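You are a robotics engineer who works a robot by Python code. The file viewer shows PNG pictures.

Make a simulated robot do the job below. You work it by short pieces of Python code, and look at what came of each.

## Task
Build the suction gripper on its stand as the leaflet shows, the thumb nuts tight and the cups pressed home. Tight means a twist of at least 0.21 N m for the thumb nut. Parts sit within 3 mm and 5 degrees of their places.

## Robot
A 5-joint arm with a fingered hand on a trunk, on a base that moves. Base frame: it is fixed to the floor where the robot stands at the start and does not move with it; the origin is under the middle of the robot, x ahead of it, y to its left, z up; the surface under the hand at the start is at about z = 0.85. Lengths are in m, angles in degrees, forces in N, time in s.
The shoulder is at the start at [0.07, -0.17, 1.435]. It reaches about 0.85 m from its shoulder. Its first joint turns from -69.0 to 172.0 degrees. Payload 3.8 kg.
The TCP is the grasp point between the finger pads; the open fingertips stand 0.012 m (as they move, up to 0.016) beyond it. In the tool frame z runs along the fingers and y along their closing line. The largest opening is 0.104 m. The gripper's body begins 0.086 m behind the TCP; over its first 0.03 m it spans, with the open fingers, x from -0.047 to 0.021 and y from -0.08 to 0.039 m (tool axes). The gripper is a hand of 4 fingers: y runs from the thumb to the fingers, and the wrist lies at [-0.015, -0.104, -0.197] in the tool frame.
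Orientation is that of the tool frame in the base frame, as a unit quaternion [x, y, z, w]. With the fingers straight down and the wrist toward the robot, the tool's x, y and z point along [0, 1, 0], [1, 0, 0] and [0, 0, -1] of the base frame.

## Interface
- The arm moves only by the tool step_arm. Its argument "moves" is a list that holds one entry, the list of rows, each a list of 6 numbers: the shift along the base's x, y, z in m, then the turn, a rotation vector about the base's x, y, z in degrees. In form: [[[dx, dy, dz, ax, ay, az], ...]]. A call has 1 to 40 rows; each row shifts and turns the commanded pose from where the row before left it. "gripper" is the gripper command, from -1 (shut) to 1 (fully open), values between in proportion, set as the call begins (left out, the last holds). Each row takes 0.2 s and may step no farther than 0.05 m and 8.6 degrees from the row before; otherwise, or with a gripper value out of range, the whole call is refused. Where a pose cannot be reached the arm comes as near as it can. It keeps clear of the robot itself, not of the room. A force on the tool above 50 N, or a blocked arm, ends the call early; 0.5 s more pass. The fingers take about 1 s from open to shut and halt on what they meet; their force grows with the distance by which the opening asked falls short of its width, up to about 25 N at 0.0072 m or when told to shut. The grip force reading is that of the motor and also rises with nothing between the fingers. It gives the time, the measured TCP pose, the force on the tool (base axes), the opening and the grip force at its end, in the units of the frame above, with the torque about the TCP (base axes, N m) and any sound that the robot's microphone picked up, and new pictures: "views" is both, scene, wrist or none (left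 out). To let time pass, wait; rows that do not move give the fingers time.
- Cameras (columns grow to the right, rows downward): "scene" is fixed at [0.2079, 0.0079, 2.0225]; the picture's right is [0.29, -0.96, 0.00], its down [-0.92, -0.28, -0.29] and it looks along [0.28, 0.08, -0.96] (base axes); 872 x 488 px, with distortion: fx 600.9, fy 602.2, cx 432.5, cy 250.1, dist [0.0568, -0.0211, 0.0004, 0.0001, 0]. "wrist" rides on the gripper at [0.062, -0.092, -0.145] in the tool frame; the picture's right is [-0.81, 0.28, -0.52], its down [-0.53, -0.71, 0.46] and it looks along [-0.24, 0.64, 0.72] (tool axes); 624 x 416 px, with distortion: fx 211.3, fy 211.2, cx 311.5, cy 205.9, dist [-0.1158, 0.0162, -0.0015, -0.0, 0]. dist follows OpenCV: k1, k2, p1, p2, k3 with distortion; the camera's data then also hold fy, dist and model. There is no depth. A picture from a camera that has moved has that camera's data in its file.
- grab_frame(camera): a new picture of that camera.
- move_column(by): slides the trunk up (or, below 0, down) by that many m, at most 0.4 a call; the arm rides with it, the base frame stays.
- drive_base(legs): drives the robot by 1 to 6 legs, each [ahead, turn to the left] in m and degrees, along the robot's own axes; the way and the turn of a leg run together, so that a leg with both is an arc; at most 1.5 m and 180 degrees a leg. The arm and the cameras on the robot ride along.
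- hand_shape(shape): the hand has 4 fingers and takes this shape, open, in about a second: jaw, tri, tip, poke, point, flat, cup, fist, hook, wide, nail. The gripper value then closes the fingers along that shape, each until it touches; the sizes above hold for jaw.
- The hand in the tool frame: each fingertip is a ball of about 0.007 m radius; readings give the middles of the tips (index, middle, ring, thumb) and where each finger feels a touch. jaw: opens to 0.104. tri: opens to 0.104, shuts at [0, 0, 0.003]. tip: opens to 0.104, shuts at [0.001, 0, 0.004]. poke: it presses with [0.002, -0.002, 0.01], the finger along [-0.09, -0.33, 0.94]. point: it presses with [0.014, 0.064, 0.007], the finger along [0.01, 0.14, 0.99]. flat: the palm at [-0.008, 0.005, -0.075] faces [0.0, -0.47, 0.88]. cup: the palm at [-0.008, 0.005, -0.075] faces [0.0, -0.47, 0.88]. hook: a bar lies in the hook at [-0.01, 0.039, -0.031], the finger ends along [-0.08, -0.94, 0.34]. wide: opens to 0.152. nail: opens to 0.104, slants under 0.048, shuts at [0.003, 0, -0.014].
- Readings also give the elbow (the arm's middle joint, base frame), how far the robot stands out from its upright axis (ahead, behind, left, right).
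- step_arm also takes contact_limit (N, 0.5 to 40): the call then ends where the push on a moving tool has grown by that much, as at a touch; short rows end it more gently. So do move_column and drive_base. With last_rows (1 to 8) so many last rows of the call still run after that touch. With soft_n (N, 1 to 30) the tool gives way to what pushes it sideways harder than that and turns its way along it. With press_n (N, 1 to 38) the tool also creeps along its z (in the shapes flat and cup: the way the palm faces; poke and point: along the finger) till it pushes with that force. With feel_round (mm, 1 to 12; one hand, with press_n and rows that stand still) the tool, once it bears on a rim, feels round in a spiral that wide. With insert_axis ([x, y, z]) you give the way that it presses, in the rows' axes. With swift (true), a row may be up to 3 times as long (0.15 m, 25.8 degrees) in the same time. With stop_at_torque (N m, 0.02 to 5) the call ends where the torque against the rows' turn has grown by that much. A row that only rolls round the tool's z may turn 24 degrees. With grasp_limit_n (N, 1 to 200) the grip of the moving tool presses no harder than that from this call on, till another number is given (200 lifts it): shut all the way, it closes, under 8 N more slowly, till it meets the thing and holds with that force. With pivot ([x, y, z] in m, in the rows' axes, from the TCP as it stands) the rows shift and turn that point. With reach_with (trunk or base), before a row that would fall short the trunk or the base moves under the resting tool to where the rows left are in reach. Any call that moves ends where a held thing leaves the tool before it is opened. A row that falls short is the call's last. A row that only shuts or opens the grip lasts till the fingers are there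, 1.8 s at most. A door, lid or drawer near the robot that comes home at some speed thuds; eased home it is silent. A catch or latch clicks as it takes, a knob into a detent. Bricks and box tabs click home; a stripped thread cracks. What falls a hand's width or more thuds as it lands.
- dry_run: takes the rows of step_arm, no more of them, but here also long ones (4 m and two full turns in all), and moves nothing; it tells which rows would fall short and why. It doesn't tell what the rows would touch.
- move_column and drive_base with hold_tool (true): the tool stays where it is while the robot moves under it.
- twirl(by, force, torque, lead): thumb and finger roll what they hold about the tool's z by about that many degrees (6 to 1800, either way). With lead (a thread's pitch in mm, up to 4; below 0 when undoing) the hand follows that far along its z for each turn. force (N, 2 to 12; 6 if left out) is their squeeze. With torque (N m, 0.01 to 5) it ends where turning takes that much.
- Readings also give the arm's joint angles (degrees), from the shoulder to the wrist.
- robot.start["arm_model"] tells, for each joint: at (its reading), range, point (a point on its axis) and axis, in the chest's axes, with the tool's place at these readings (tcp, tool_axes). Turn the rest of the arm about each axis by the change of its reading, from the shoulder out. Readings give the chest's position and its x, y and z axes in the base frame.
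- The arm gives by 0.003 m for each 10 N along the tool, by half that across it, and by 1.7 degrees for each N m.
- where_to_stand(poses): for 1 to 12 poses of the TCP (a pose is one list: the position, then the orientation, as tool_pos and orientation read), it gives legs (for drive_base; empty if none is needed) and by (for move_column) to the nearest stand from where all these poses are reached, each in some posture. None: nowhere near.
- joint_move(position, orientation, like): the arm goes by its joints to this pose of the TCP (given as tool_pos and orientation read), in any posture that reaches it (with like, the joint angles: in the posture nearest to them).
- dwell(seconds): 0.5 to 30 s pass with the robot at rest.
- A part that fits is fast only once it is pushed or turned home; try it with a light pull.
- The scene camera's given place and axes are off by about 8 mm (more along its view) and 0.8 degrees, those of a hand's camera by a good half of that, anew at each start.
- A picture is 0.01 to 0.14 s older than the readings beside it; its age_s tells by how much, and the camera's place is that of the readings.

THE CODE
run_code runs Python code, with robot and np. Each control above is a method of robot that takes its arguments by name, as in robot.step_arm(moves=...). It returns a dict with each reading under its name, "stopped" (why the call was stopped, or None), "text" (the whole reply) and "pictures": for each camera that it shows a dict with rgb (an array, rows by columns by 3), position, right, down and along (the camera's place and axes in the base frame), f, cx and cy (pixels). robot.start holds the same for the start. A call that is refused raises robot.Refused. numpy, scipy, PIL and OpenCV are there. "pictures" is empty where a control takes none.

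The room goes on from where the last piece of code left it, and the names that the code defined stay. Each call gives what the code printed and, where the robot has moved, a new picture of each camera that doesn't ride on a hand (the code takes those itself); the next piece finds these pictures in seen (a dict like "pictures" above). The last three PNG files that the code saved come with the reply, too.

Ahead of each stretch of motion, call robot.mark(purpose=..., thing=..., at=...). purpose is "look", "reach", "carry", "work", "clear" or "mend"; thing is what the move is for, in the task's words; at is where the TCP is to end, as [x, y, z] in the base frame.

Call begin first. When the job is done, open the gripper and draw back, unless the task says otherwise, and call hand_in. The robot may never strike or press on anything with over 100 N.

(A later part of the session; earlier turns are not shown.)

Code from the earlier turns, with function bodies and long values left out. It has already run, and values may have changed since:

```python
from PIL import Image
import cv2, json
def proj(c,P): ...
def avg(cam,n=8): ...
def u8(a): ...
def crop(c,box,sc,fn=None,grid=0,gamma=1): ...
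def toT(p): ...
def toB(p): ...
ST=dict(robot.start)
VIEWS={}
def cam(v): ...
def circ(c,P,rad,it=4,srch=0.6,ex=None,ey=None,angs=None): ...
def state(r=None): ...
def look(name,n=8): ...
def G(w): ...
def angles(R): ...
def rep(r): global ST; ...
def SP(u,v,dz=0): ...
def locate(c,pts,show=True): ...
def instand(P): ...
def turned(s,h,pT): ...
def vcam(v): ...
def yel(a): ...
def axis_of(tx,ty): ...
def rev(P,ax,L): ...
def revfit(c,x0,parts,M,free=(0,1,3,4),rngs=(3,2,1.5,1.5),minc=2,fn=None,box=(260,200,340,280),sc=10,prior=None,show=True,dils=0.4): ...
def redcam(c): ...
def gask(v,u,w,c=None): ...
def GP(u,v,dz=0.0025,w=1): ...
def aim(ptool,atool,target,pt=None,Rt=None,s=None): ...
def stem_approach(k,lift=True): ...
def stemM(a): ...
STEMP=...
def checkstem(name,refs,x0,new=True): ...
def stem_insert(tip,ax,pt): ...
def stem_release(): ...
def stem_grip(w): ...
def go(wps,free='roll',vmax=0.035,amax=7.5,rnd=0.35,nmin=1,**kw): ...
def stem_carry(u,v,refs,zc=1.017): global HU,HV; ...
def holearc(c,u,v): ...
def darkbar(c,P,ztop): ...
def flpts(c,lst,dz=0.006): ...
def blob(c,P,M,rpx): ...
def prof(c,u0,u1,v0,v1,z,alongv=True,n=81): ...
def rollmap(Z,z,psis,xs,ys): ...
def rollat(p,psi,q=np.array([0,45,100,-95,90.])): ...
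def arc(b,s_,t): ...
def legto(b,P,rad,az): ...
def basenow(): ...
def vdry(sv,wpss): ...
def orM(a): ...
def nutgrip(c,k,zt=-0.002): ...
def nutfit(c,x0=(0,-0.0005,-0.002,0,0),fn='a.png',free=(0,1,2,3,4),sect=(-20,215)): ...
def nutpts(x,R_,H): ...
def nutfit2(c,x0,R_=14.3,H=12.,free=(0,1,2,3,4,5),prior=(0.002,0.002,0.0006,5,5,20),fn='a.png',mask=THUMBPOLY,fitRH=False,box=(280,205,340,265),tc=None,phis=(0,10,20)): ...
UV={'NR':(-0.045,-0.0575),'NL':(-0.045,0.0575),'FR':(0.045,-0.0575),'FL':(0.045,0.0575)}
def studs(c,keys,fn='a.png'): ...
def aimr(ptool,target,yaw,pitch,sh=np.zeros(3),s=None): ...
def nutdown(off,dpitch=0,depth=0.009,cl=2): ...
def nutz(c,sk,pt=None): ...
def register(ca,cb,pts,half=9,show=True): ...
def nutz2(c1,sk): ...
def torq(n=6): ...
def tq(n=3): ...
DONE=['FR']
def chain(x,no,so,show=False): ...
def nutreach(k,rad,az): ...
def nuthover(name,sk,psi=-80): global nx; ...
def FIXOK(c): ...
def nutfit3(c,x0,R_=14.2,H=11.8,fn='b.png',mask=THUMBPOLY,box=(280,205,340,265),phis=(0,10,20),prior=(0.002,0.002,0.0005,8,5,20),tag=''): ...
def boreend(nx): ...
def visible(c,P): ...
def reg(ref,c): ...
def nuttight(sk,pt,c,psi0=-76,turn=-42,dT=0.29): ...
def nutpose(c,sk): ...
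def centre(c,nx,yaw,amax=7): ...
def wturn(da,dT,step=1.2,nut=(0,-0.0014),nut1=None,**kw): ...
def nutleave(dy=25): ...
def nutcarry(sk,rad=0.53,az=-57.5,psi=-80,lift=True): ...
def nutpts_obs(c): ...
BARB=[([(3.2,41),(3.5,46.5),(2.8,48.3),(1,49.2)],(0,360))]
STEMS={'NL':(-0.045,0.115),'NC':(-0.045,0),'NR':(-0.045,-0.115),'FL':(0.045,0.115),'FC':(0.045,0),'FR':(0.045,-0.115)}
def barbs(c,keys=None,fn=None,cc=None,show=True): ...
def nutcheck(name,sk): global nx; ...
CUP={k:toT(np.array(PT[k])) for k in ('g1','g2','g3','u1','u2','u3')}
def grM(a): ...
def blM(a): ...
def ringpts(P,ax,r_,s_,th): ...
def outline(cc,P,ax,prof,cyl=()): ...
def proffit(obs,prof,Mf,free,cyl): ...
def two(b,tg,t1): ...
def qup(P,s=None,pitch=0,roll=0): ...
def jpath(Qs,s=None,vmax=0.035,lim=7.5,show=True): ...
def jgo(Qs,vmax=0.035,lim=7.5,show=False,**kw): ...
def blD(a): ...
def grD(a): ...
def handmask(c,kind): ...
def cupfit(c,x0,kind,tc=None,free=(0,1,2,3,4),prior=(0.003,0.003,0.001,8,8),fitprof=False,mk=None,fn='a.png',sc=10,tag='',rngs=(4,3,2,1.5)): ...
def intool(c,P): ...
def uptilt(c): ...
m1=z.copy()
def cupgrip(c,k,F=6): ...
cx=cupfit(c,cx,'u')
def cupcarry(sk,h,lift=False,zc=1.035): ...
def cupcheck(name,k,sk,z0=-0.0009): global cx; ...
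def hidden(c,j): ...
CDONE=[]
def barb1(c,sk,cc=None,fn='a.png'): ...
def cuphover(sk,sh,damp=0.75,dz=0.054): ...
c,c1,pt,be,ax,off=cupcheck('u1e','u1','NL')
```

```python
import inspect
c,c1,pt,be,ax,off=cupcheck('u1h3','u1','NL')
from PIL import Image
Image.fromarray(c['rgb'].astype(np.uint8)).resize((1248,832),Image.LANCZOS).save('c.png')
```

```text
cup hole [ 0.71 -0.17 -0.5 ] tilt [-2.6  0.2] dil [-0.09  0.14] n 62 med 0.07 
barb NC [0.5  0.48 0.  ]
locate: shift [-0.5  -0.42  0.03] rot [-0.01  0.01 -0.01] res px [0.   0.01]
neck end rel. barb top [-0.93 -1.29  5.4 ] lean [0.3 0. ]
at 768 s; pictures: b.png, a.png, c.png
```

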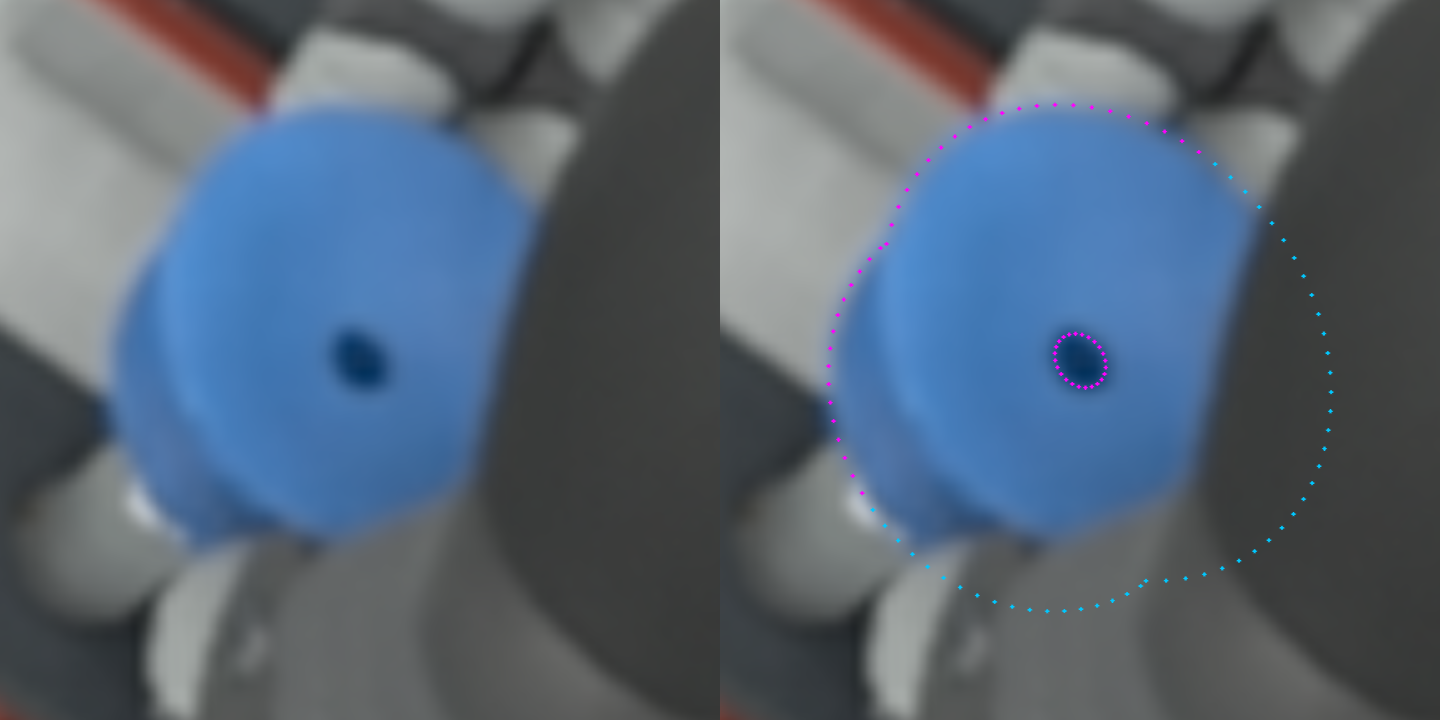

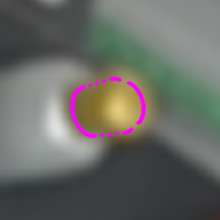

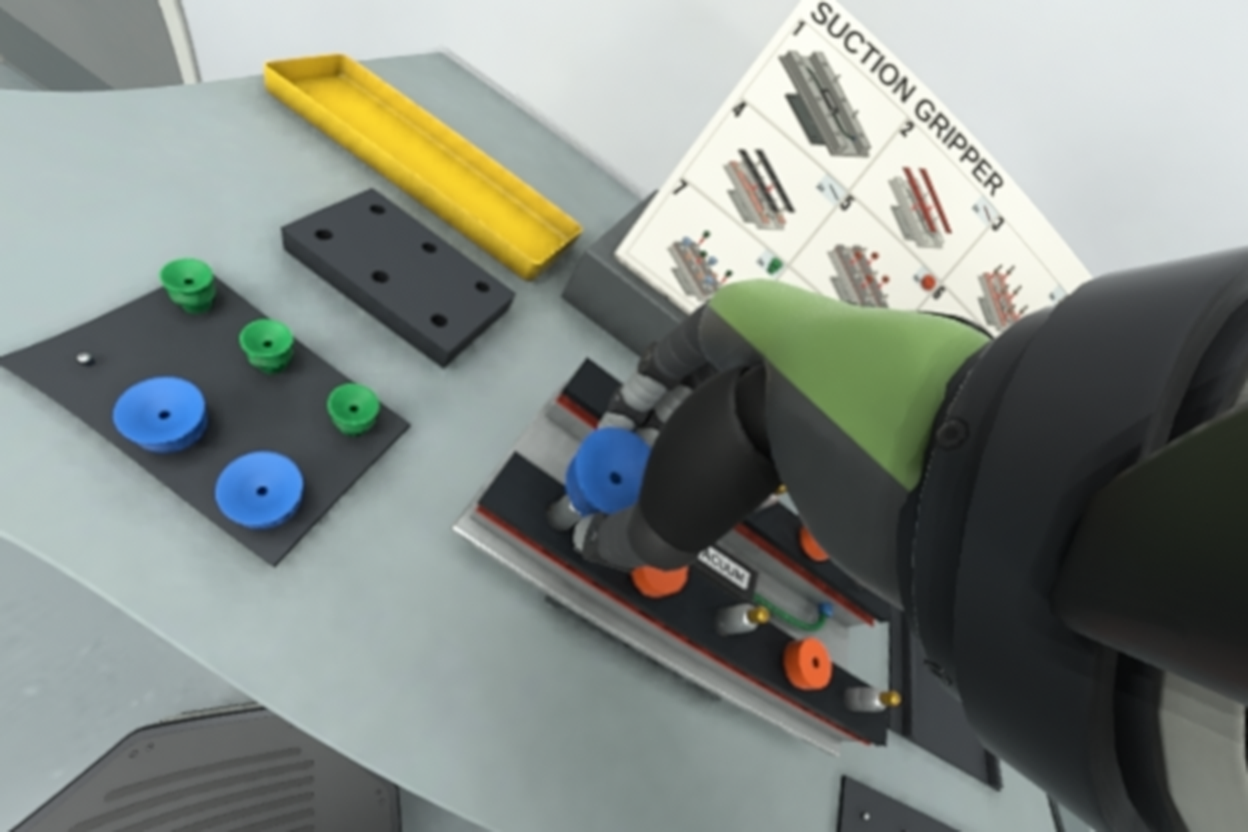

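```python
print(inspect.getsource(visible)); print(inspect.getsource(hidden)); print(UV, DONE)
cc=cam(c)
pts=[]
for sk in ['NC','NR']:
    o=barb1(c,sk,fn=None); P0=SP(*STEMS[sk],0.045); pts.append((P0,proj(cc,toB(SP(STEMS[sk][0]+o[0],STEMS[sk][1]+o[1],0.045)))))
for k in DONE:
    P0=SP(*UV[k],0.03405); print(k,proj(cc,toB(P0)).round(1))
    if k=='NR' or k=='nr' or (UV[k][0]<0 and UV[k][1]<0):
        P,r_,e=circ(cc,toB(P0),0.003,srch=0.6); print('nut',k,((instand(P)-[*UV[k],0.03405])*1e3).round(2),round(e,2)); pts.append((P0,proj(cc,P)))
c1,pt,Rt=locate(c,pts)
ax=axis_of(*cx[3:5]); be=cx[:3]+ax*0.0215; print((instand(pt+Rt@be)-[*STEMS['NL'],0.0492])*1e3)
# overlay of the NL stem body
uv=proj(c1,toB(SP(*STEMS['NL'],0.025))); box=(uv[0]-24,uv[1]-24,uv[0]+24,uv[1]+24); im=crop(c,box,16,gamma=0.7); im0=im.copy()
for R_,z_ in [(7,0.0173),(7,0.041)]:
    for t in np.linspace(0,2*np.pi,40):
        u,v=proj(c1,toB(SP(STEMS['NL'][0]+R_*1e-3*np.cos(t),STEMS['NL'][1]+R_*1e-3*np.sin(t),z_)))
        cv2.circle(im,(int((u-box[0])*16*16),int((v-box[1])*16*16)),24,(255,0,255),-1,cv2.LINE_AA,4)
Image.fromarray(np.hstack([im0,im])).save('a.png')
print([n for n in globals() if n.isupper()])
```

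```text
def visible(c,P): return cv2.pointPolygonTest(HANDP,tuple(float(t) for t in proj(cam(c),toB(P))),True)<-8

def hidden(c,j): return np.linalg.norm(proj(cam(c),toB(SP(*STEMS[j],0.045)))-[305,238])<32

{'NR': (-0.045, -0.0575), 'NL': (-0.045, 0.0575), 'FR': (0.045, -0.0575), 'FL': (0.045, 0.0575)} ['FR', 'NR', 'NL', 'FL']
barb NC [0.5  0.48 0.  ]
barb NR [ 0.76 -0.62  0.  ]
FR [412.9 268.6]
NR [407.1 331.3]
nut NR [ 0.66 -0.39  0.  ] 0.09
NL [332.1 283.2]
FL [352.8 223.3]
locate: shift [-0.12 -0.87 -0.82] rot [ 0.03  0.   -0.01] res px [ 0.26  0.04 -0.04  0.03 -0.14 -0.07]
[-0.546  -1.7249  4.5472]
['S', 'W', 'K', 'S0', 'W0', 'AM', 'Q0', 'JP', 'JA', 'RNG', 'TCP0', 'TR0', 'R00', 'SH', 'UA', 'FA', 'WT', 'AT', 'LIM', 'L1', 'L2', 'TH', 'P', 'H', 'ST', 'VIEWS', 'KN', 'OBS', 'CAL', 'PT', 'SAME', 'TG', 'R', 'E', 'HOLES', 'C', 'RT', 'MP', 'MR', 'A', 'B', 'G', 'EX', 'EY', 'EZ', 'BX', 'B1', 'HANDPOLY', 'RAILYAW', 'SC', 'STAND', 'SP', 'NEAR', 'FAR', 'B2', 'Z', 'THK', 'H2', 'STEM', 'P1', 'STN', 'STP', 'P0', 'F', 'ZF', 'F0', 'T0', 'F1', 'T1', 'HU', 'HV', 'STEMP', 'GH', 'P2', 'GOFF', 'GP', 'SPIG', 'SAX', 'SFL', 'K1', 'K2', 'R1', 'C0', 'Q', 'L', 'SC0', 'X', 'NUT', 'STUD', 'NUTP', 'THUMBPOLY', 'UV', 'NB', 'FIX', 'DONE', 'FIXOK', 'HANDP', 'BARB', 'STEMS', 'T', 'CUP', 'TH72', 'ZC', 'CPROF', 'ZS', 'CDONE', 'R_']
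at 768 s; pictures: a.png
```

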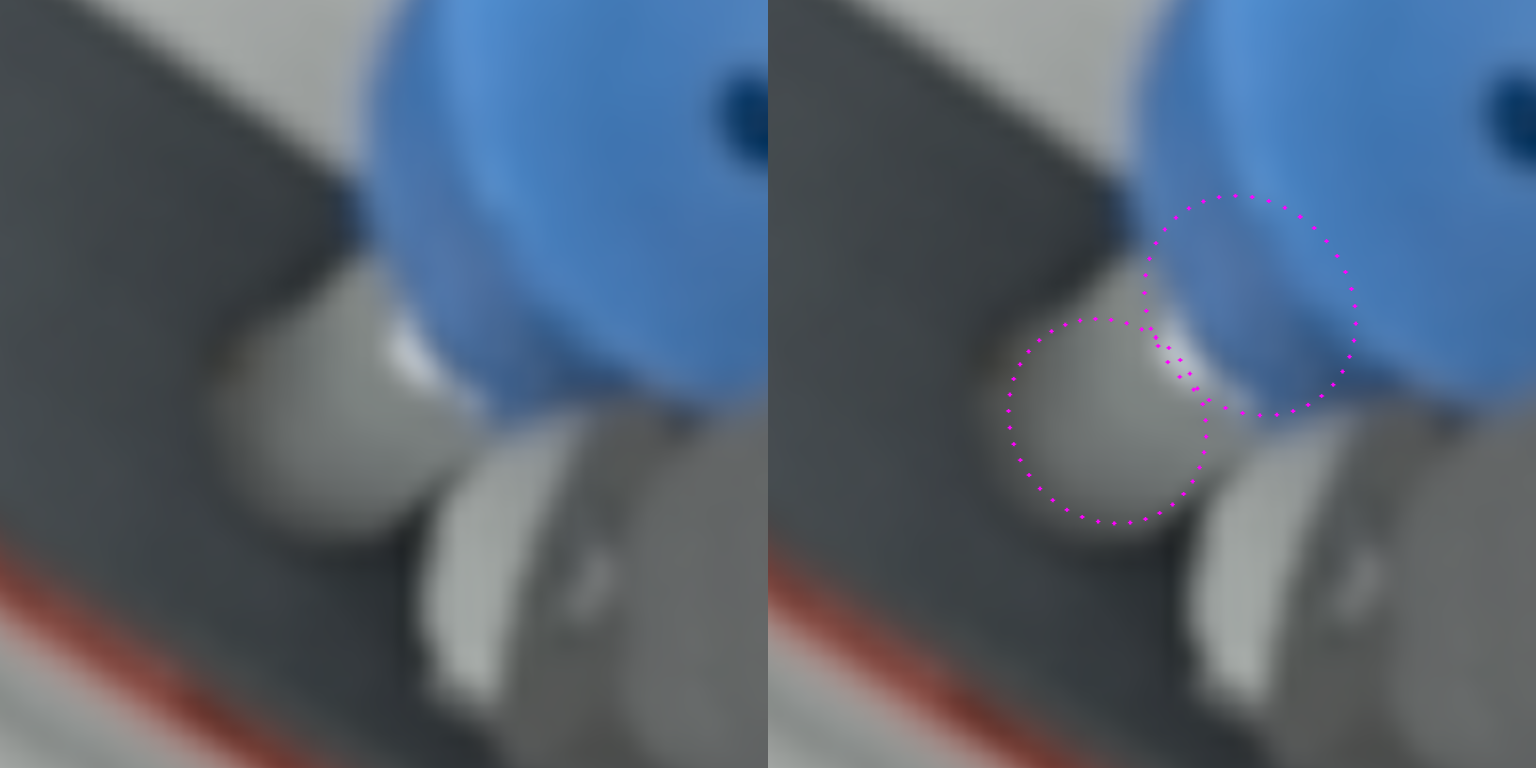

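```python
s=state(); y_,p_,r_=angles(s['R']); P=toT(0.5*(s['p']+np.array(ST['tool_pos']))); print(P, toT(s['p']))
P=toT(s['p'])
robot.mark(purpose='carry',thing='blue cup',at=[float(t) for t in toB(P+[0.0007,0.0013,-0.013])])
r=go([[*(P+[0.0007,0.0013,-0.0025]),p_,r_],[*(P+[0.0007,0.0013,-0.015]),p_,r_]],free='yaw',vmax=0.002,contact_limit=4)
print(r['text'][:600])
c,c1,pt,be,ax,off=cupcheck('u1d','u1','NL',z0=cx[2])
```

```text
[0.5213 0.1789 1.0073] [0.5212 0.1789 1.0075]
t770.4 P [521.1 179.4 999.8] ypr [ 7.43  2.53 -0.03] F [-0.2 -0.2  0.2] M [ 0.03 -0.01 -0.03] w 30.2 gf 6.0 h 38.0 Z 1.484 STOP stopped in row 8: the force on the tool changed by as much as was asked; the commanded pose now lies on the row's line, as far along as the tool got {'touch': [[6.5, 18.7, 4.3], [-7.2, 15.9, 3.0], None, [0.5, -19.1, 2.6]], 'stopped in row 8': "the force on the tool changed by as much as was asked; the commanded pose now lies on the row's line, as far along as the tool got"}
t: 770.4
tool_pos: [0.4314, 0.3428, 0.9996]
orientation: [0.523, 0.852, 0.012, -0.019]
ft_force: [-0.1, -0.2, 0.2]
ft_torque: [0.03, 0.0, -0.03]
gripper_width: 0.0302
finger_force: 6.0
shape: tri
fingertips: [[0.0087, 0.0211, 0.0045], [-0.0091, 0.0201, 0.0044], [-0.0254, -0.0042, -0.066], [0.0018, -0.0236, 0.0021]]
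touch: [[0.0065, 0.0187, 0.0043], [-0.0072, 0.0159, 0.003], -, [0.0005, -0.0191, 0.0026]]
joint angles: [-26.5, 30.2, 0.0, 123.3, 0.0, -66.6, 52.4]
elbow: [0.2549, 0.006, 1.2088]
joints allow a turn about the tool's z of: [0.0, 0.0]
trunk travel left (down, up): [-0.936, 0.004]
robo
 cup hole [ 0.89  0.52 -2.03] tilt [-5.4  2. ] dil [0.06 0.15] n 61 med 0.08 
Traceback (most recent call last):
  File "code188", line 10, in cupcheck
    c1,pt,Rt=locate(c,nutpts_obs(c)+barbs(c,[j for j in STEMS if j not in CDONE and not hidden(c,j)],fn='a.png'))
             ~~~~~~^^^^^^^^^^^^^^^^^^^^^^^^^^^^^^^^^^^^^^^^^^^^^^^^^^^^^^^^^^^^^^^^^^^^^^^^^^^^^^^^^^^^^^^^^^^^^^
  File "code43", line 14, in locate
    s=least_squares(f,np.zeros(6),x_scale=1e-3,loss='soft_l1'); c1=adj(c0,s.x)
  File "code43", line 13, in f
    def f(d): return np.r_[(proj(adj(c0,d),P)-UV).ravel()/0.15,d[:3]/0.001,d[3:]/np.radians(0.07)]
                            ~~~~^^^^^^^^^^^^^
  File "code2", line 17, in proj
    return np.stack([c['f']*xd+c['cx'],c['fy']*yd+c['cy']],-1).reshape(sh+(2,))
           ~~~~~~~~~~~~~~~~~~~~~~~~~~~~~~~~~~~~~~~~~~~~~~~~~~~~~~~~~~~^^^^^^^^^
ValueError: cannot reshape array of size 0 into shape (2,)
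at 770 s; pictures: scene, b.png
```

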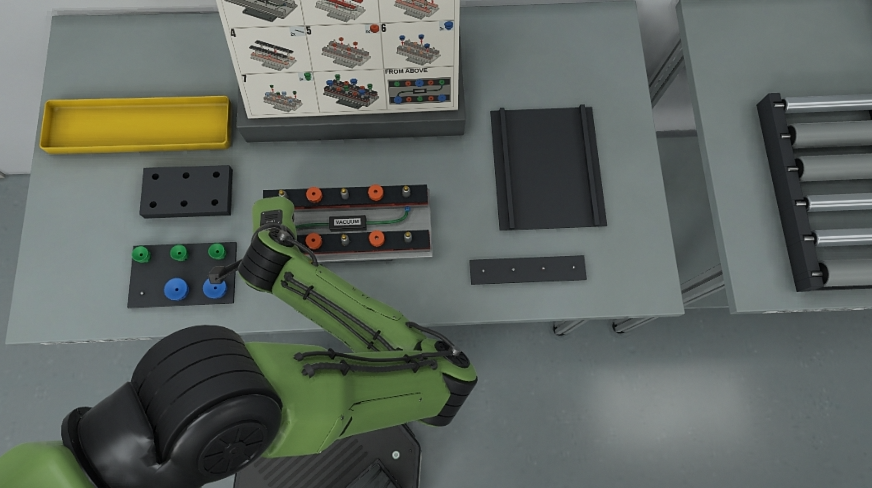

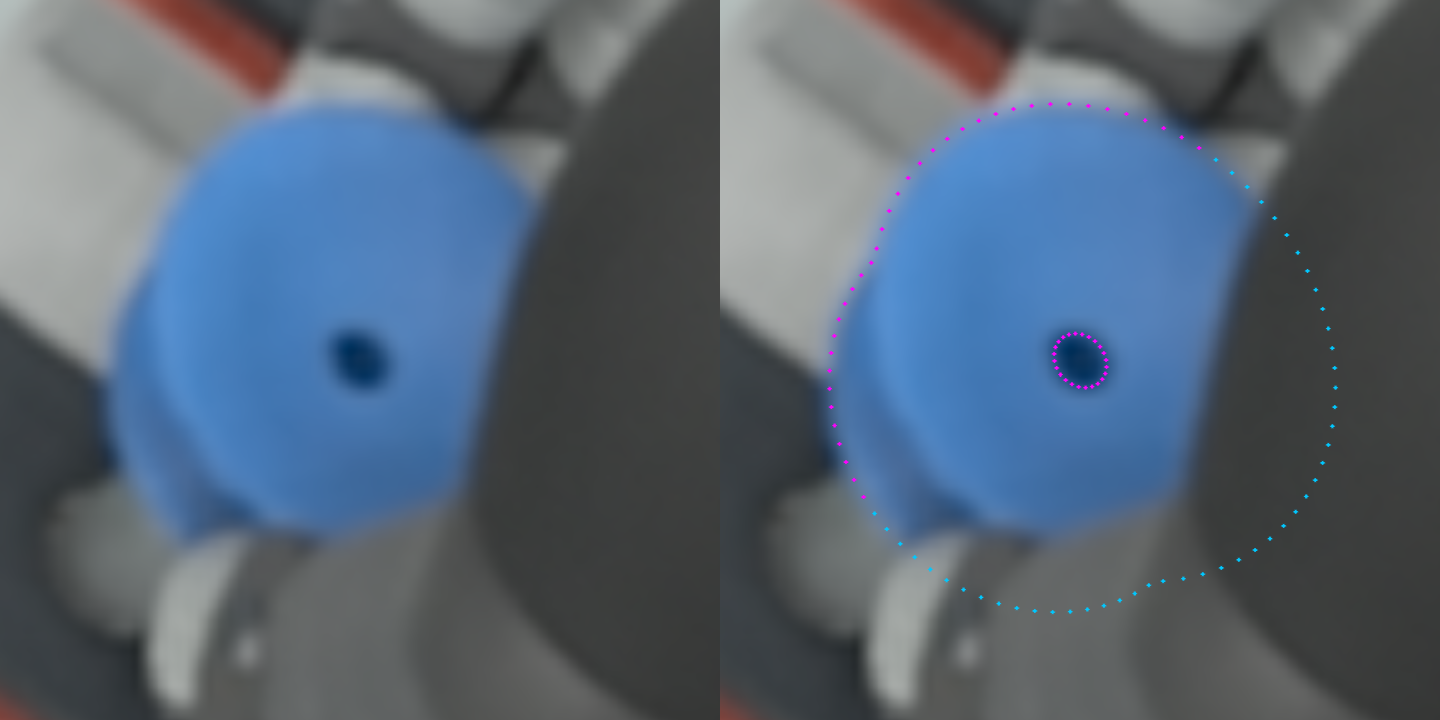

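```python
def refs(c,bk,nk,show=True):
    cc=cam(c); pts=[]
    for sk in bk:
        o=barb1(c,sk,fn=None); P0=SP(*STEMS[sk],0.045); pts.append((P0,proj(cc,toB(SP(STEMS[sk][0]+o[0],STEMS[sk][1]+o[1],0.045)))))
    for k in nk:
        P0=SP(*UV[k],0.03405); P,r_,e=circ(cc,toB(P0),0.003,srch=0.6); print('nut',k,((instand(P)-[*UV[k],0.03405])*1e3).round(2),round(e,2))
        if e<0.2: pts.append((P0,proj(cc,P)))
    return locate(c,pts)
def neck(c,pt,Rt,sk):
    ax=axis_of(*cx[3:5]); be=cx[:3]+ax*0.0215
    print('neck end',((instand(pt+Rt@be)-[*STEMS[sk],0.0492])*1e3).round(2),'hole',((instand(pt+Rt@cx[:3])-[*STEMS[sk],0])*1e3).round(2),'lean',np.degrees(toT(Rt@ax)[:2]).round(1),'| by read pose: neck',((instand(c['tp']+c['tR']@be)-[*STEMS[sk],0.0492])*1e3).round(2))
c=VIEWS['u1d']; c1,pt,Rt=refs(c,['NC','NR'],['NR']); neck(c,pt,Rt,'NL')
Image.fromarray(crop(c,(255,190,375,310),8,gamma=0.8)).save('a.png')
Image.fromarray(c['rgb'].astype(np.uint8)).resize((1248,832),Image.LANCZOS).save('c.png')
print(BARB, STEMP)
```

```text
barb NC [-0.16 -1.39  0.  ]
barb NR [ 0.23 -2.68  0.  ]
nut NR [ 0.16 -2.46  0.  ] 0.1
locate: shift [ 0.76  0.52 -1.12] rot [ 0.05 -0.   -0.02] res px [ 0.2  -0.04 -0.02  0.09 -0.25 -0.04]
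neck end [ 1.61 -0.66 -1.43] hole [ 0.72  0.27 69.23] lean [ 2.4 -2.5] | by read pose: neck [ 0.85 -1.21 -0.31]
[([(3.2, 41), (3.5, 46.5), (2.8, 48.3), (1, 49.2)], (0, 360))] [([(11.5, -1), (12.2, -0.3), (12.2, 2.0), (11.5, 2.8)], (85, 280)), ([(3.1, -35), (3.1, -38), (3.6, -40.5), (2.8, -42.3), (1, -43.2)], (-80, 170))]
at 770 s; pictures: a.png, c.png
```

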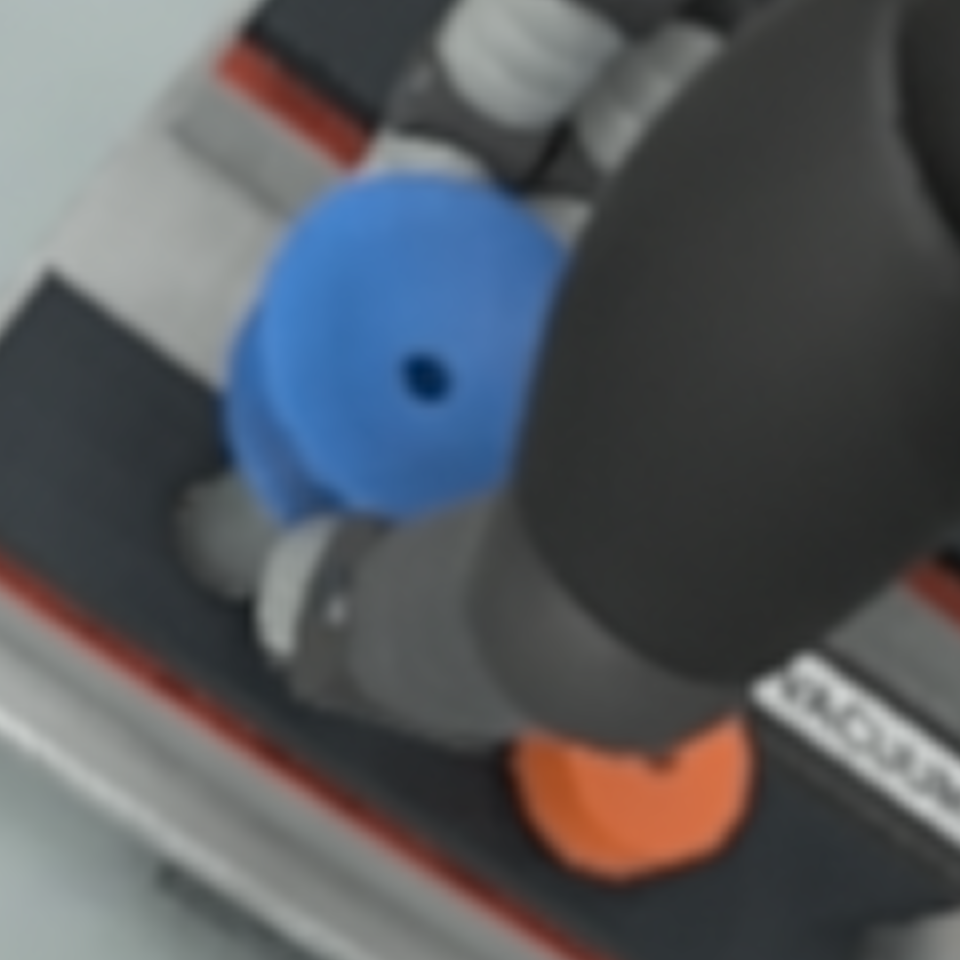

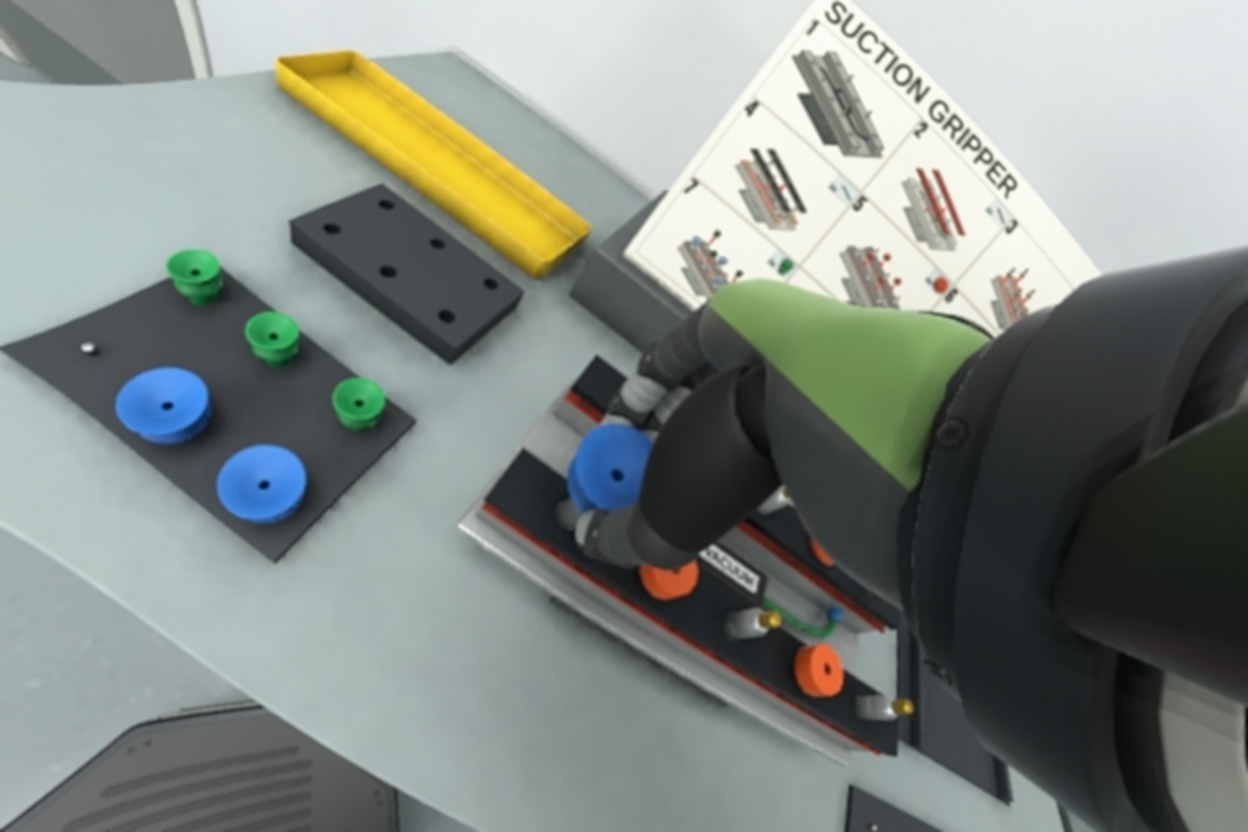

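```python
s=state(); y_,p_,r_=angles(s['R']); P=toT(s['p'])
robot.mark(purpose='work',thing='blue cup',at=[float(t) for t in toB(P+[0,0,-0.006])])
r=go([[*(P+[0.0,0.0,-0.004]),p_,r_]],free='yaw',vmax=0.0007,contact_limit=8,gripper=-1,grasp_limit_n=10)
print(r['fingertips'])
c=look('u1e',8); cx=cupfit(c,cx,'u',prior=(0.003,0.003,0.002,8,8),fn='b.png')
c1,pt,Rt=refs(c,['NC','NR'],['NR']); neck(c,pt,Rt,'NL')
```

```text
t772.3 P [522.7 179.4 996.4] ypr [ 7.87  2.56 -0.06] F [ 0.3 -0.1  0.4] M [0.   0.   0.01] w 26.2 gf 10.0 h 38.0 Z 1.484  {'touch': [[8.0, 17.2, 2.3], [-8.5, 15.8, 3.0], None, [-0.4, -19.2, 2.2]]}
[[0.0078, 0.0195, 0.0034], [-0.0092, 0.0167, 0.0031], [-0.0254, -0.0042, -0.066], [-0.0001, -0.022, 0.0028]]
 cup hole [ 0.62 -0.03 -3.42] tilt [-4.4  2.9] dil [-0.01  0.19] n 61 med 0.10 
barb NC [ 0.94 -0.13  0.  ]
barb NR [ 1.39 -1.35  0.  ]
nut NR [ 1.02 -1.16  0.  ] 0.12
locate: shift [-0.4  -0.46 -0.92] rot [ 0.04  0.   -0.03] res px [ 0.24  0.03 -0.03  0.15 -0.21 -0.2 ]
neck end [ 1.88 -1.48 -3.29] hole [ 0.67 -0.97 67.37] lean [ 3.2 -1.4] | by read pose: neck [ 2.28 -1.03 -2.37]
at 772 s; pictures: scene, b.png
```

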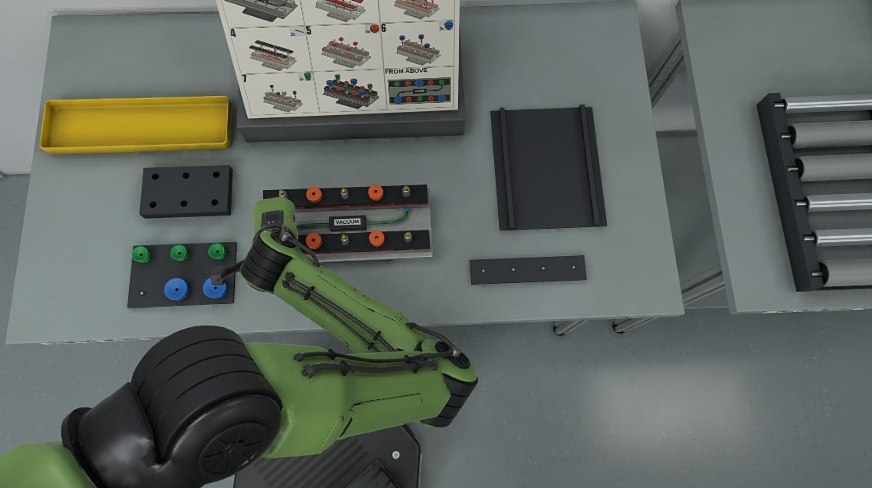

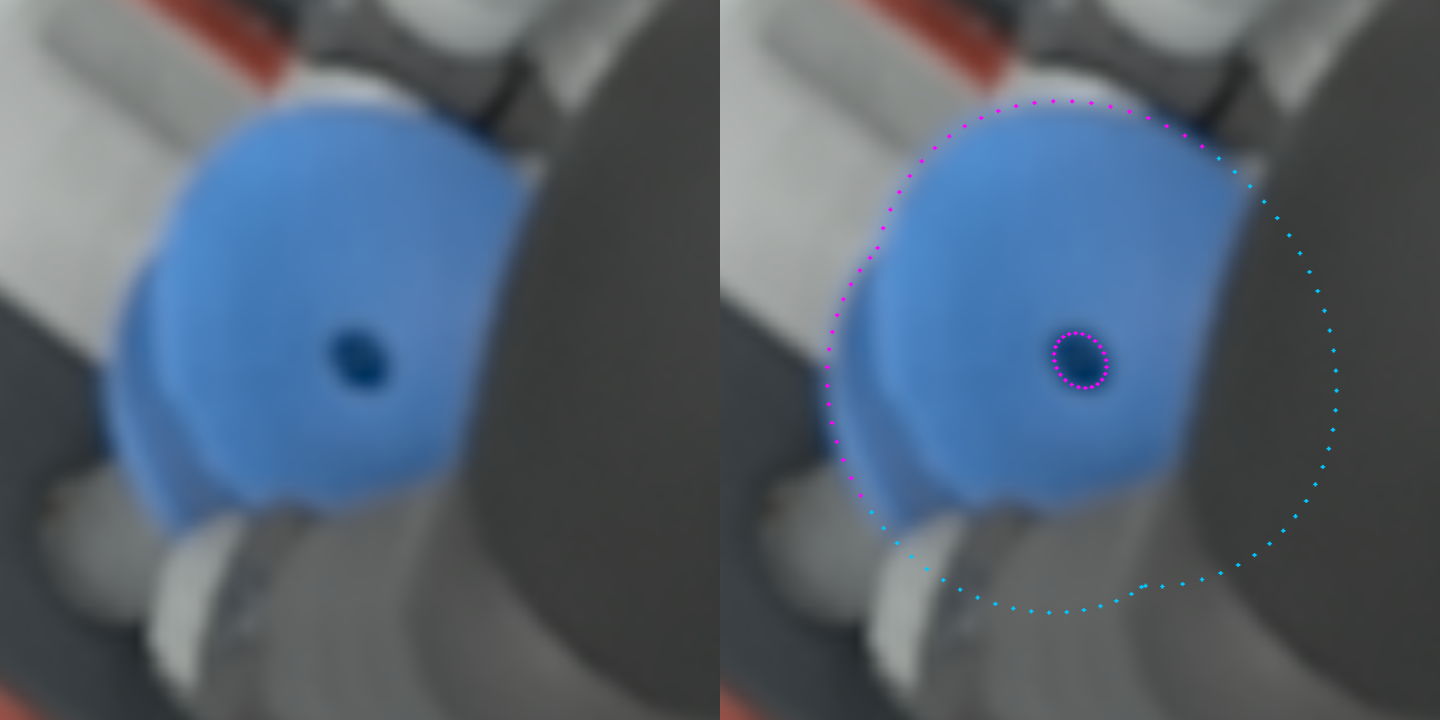

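```python
s=state(); y_,p_,r_=angles(s['R']); P=toT(s['p'])
r=go([[*(P+[-0.0008,0.0004,-0.006]),p_,r_]],free='yaw',vmax=0.0009,contact_limit=8)
print(r['fingertips'])
c=look('u1f',8); cx=cupfit(c,cx,'u',prior=(0.003,0.003,0.002,8,8),fn='b.png')
c1,pt,Rt=refs(c,['NC','NR'],['NR']); neck(c,pt,Rt,'NL')
```

```text
t774.3 P [521.8 179.9 991. ] ypr [ 8.9   2.59 -0.31] F [ 3.4 -0.3  2.6] M [ 0.   -0.05 -0.02] w 25.9 gf 10.3 h 38.0 Z 1.484  {'touch': [[8.0, 17.3, 3.3], [-8.4, 16.2, 2.8], None, [-0.1, -19.7, 1.6]]}
[[0.0078, 0.0195, 0.0034], [-0.009, 0.018, 0.004], [-0.0254, -0.0042, -0.066], [-0.001, -0.0209, 0.0025]]
 cup hole [ 0.3   0.08 -4.04] tilt [-4.1  3.4] dil [0.   0.21] n 59 med 0.06 
barb NC [0.97 0.23 0.  ]
barb NR [ 0.86 -0.72  0.  ]
nut NR [ 0.75 -0.86  0.  ] 0.09
locate: shift [-0.25 -0.93 -0.97] rot [0.02 0.   0.01] res px [ 0.14  0.21  0.03  0.01 -0.32 -0.28]
neck end [ 1.52 -1.62 -8.2 ] hole [ 0.05 -1.31 62.44] lean [ 3.9 -0.9] | by read pose: neck [ 1.77 -0.7  -7.24]
at 774 s; pictures: scene, b.png
```

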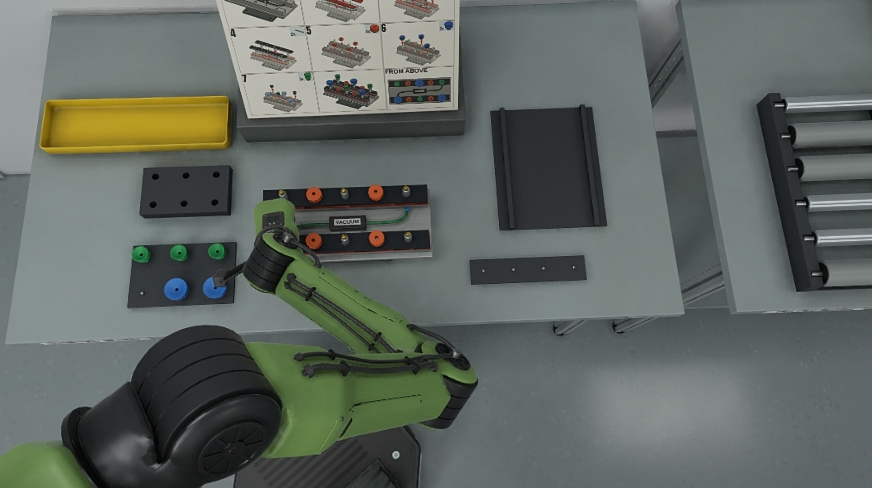

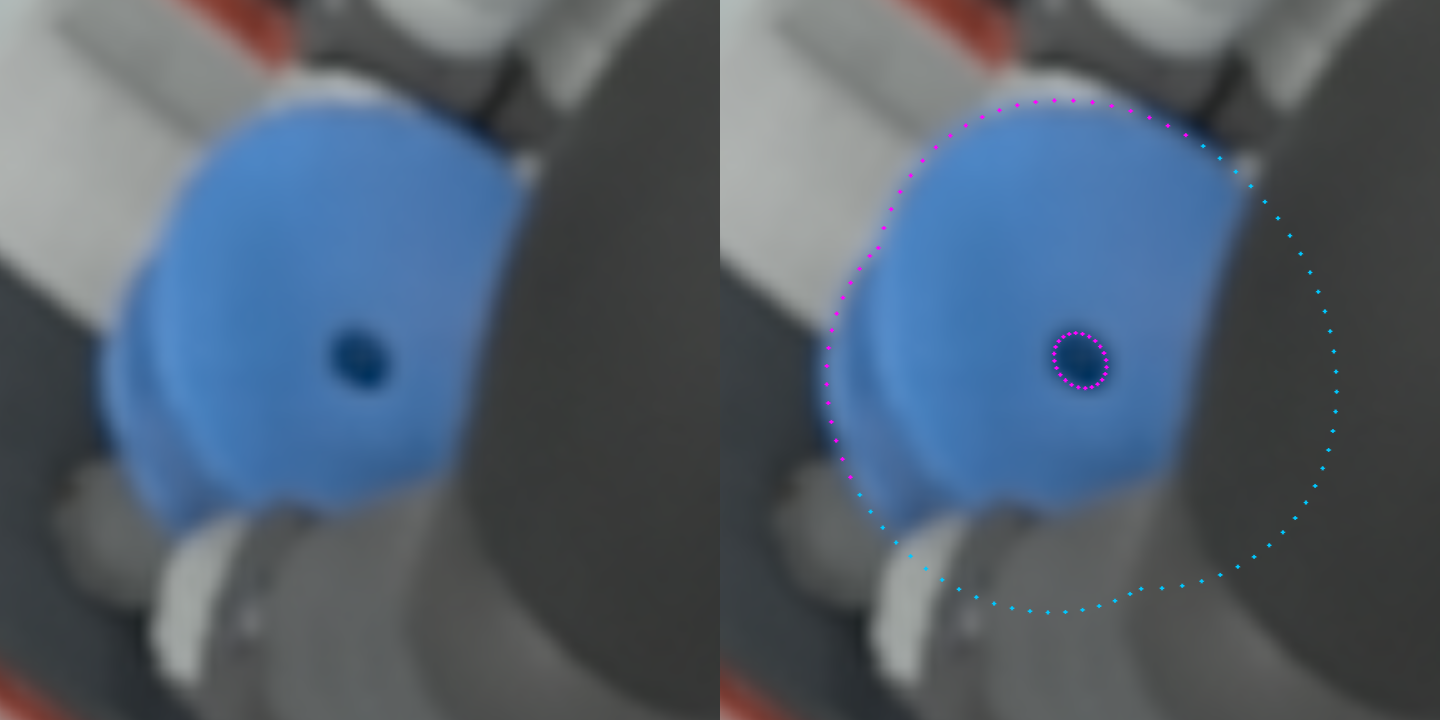

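```python
s=state(); y_,p_,r_=angles(s['R']); P=toT(s['p'])
r=go([[*(P+[0.0006,0.0,-0.005]),p_,r_]],free='yaw',vmax=0.0008,contact_limit=10)
print(r['fingertips'])
c=look('u1g',8); cx=cupfit(c,cx,'u',prior=(0.003,0.003,0.002,8,8),fn='b.png')
c1,pt,Rt=refs(c,['NC','NR'],['NR']); neck(c,pt,Rt,'NL')
```

```text
t776.3 P [521.2 180.2 988.8] ypr [ 8.94  2.74 -0.22] F [ 3.6 -1.7  5.2] M [-0.01  0.   -0.04] w 26.1 gf 9.9 h 38.0 Z 1.484  {'touch': [[7.7, 18.0, 3.5], [-9.4, 17.3, 3.7], None, [-0.4, -18.2, 2.0]], 'heard': 'snap'}
[[0.0078, 0.0195, 0.0034], [-0.009, 0.018, 0.004], [-0.0254, -0.0042, -0.066], [-0.0005, -0.0198, 0.0029]]
 cup hole [-0.05  0.97 -4.55] tilt [-4.1  2.2] dil [0.   0.18] n 60 med 0.08 
barb NC [ 0.81 -0.13  0.  ]
barb NR [ 0.64 -1.49  0.  ]
nut NR [ 0.54 -1.38  0.  ] 0.12
locate: shift [ 0.22 -0.95 -1.39] rot [0.02 0.   0.02] res px [ 0.16  0.27  0.02 -0.   -0.31 -0.27]
neck end [  1.92  -1.68 -10.59] hole [ 0.93 -1.34 60.08] lean [ 2.6 -0.9] | by read pose: neck [ 1.69 -0.74 -9.2 ]
at 776 s; pictures: scene, b.png
```

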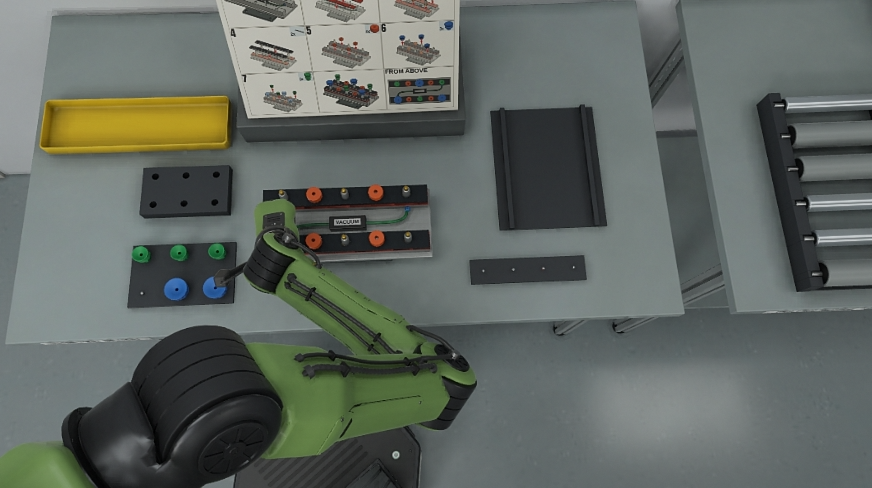

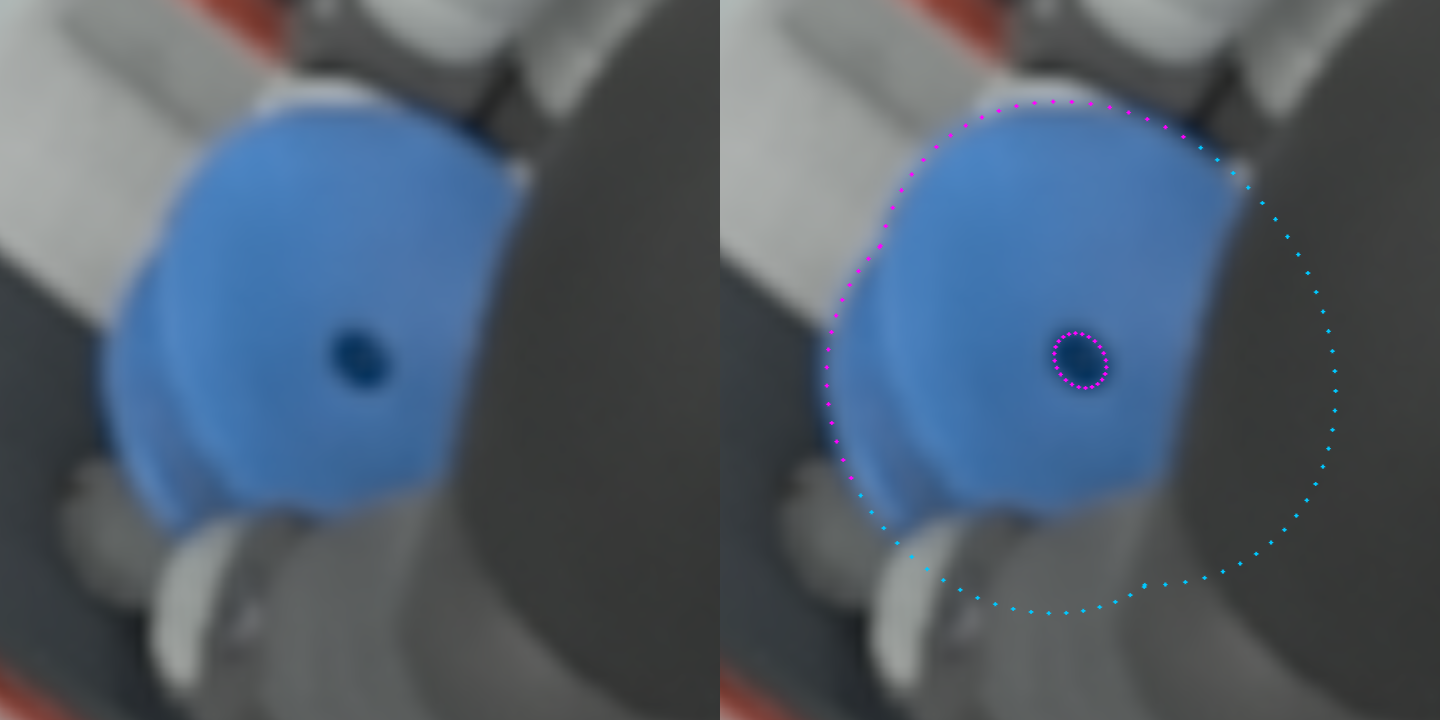

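```python
CDONE.append('NL')
s=state(); P0=toT(s['p']); tg=np.r_[CUP['u2'][:2],0.912]
Qs=[qup(P0+[0,0,0.035]),qup([*(P0[:2]+0.5*(tg-P0)[:2]),1.0]),qup([*(P0[:2]+0.95*(tg-P0)[:2]),0.945]),qup(tg)]
print(np.round(Qs,1))
```

```text
[[-25.2  31.  127.6 -73.4  50.8]
 [-16.9   8.8 121.7 -68.5  14.1]
 [-10.2  -6.1 105.3 -58.5 -10. ]
 [ -9.   -6.9  97.4 -51.9 -11.3]]
at 776 s; pictures: none, as the robot has not moved
```

```python
def cupleave(k,wopen,wnext=None):
    s=state(); P0=toT(s['p']); tg=np.r_[CUP[k][:2],0.912]
    robot.mark(purpose='clear',thing='cup',at=[float(t) for t in toB(P0)])
    r=rep(robot.step_arm(moves=[[[0]*6]],gripper=G(wopen)))
    s=state(); P0=toT(s['p'])
    robot.mark(purpose='reach',thing=('blue' if k[0]=='u' else 'green')+' cup',at=[float(t) for t in toB(tg)])
    Qs=[qup(P0+[0,0,0.04]),qup([*(P0[:2]+0.5*(tg-P0)[:2]),1.02]),qup([*(P0[:2]+0.95*(tg-P0)[:2]),0.945]),qup(tg)]
    r=jgo(Qs,vmax=0.035,lim=7,**({'gripper':G(wnext)} if wnext else {})); assert not r['stopped']; return r
r=cupleave('u2',0.054)
c=look('u2h',8)
x=cupfit(c,np.r_[intool(c,CUP['u2']),uptilt(c)],'u',free=(0,1),mk=m1,fn='b.png')
Image.fromarray(c['rgb'].astype(np.uint8)).resize((1248,832),Image.LANCZOS).save('c.png')
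sc=robot.grab_frame(camera='scene')['pictures']['scene']
uv=proj(cam(sc),toB(SP(*STEMS['NL'],0.05))); Image.fromarray(crop(sc,(uv[0]-50,uv[1]-50,uv[0]+50,uv[1]+50),8)).save('a.png')
```

```text
t778.5 P [521.3 180.  988.5] ypr [ 8.91  2.57 -0.22] F [ 1.3 -0.5 -1.2] M [ 0.01  0.03 -0.01] w 52.9 gf 0.0 h 38.0 Z 1.485  {'mean force': [0.75, -0.09, 0.95]}
t781.2 P [462.7 395.4 909.5] ypr [46.28 -0.29  0.26] F [0.4 0.4 0. ] M [-0.    0.02 -0.02] w 52.9 gf 0.0 h 38.0 Z 1.484  
 cup hole [-0.    0.45 30.75] tilt [0.3 0.2] dil [0.1  0.13] n 81 med 0.06
at 781 s; pictures: scene, b.png, c.png, a.png
```

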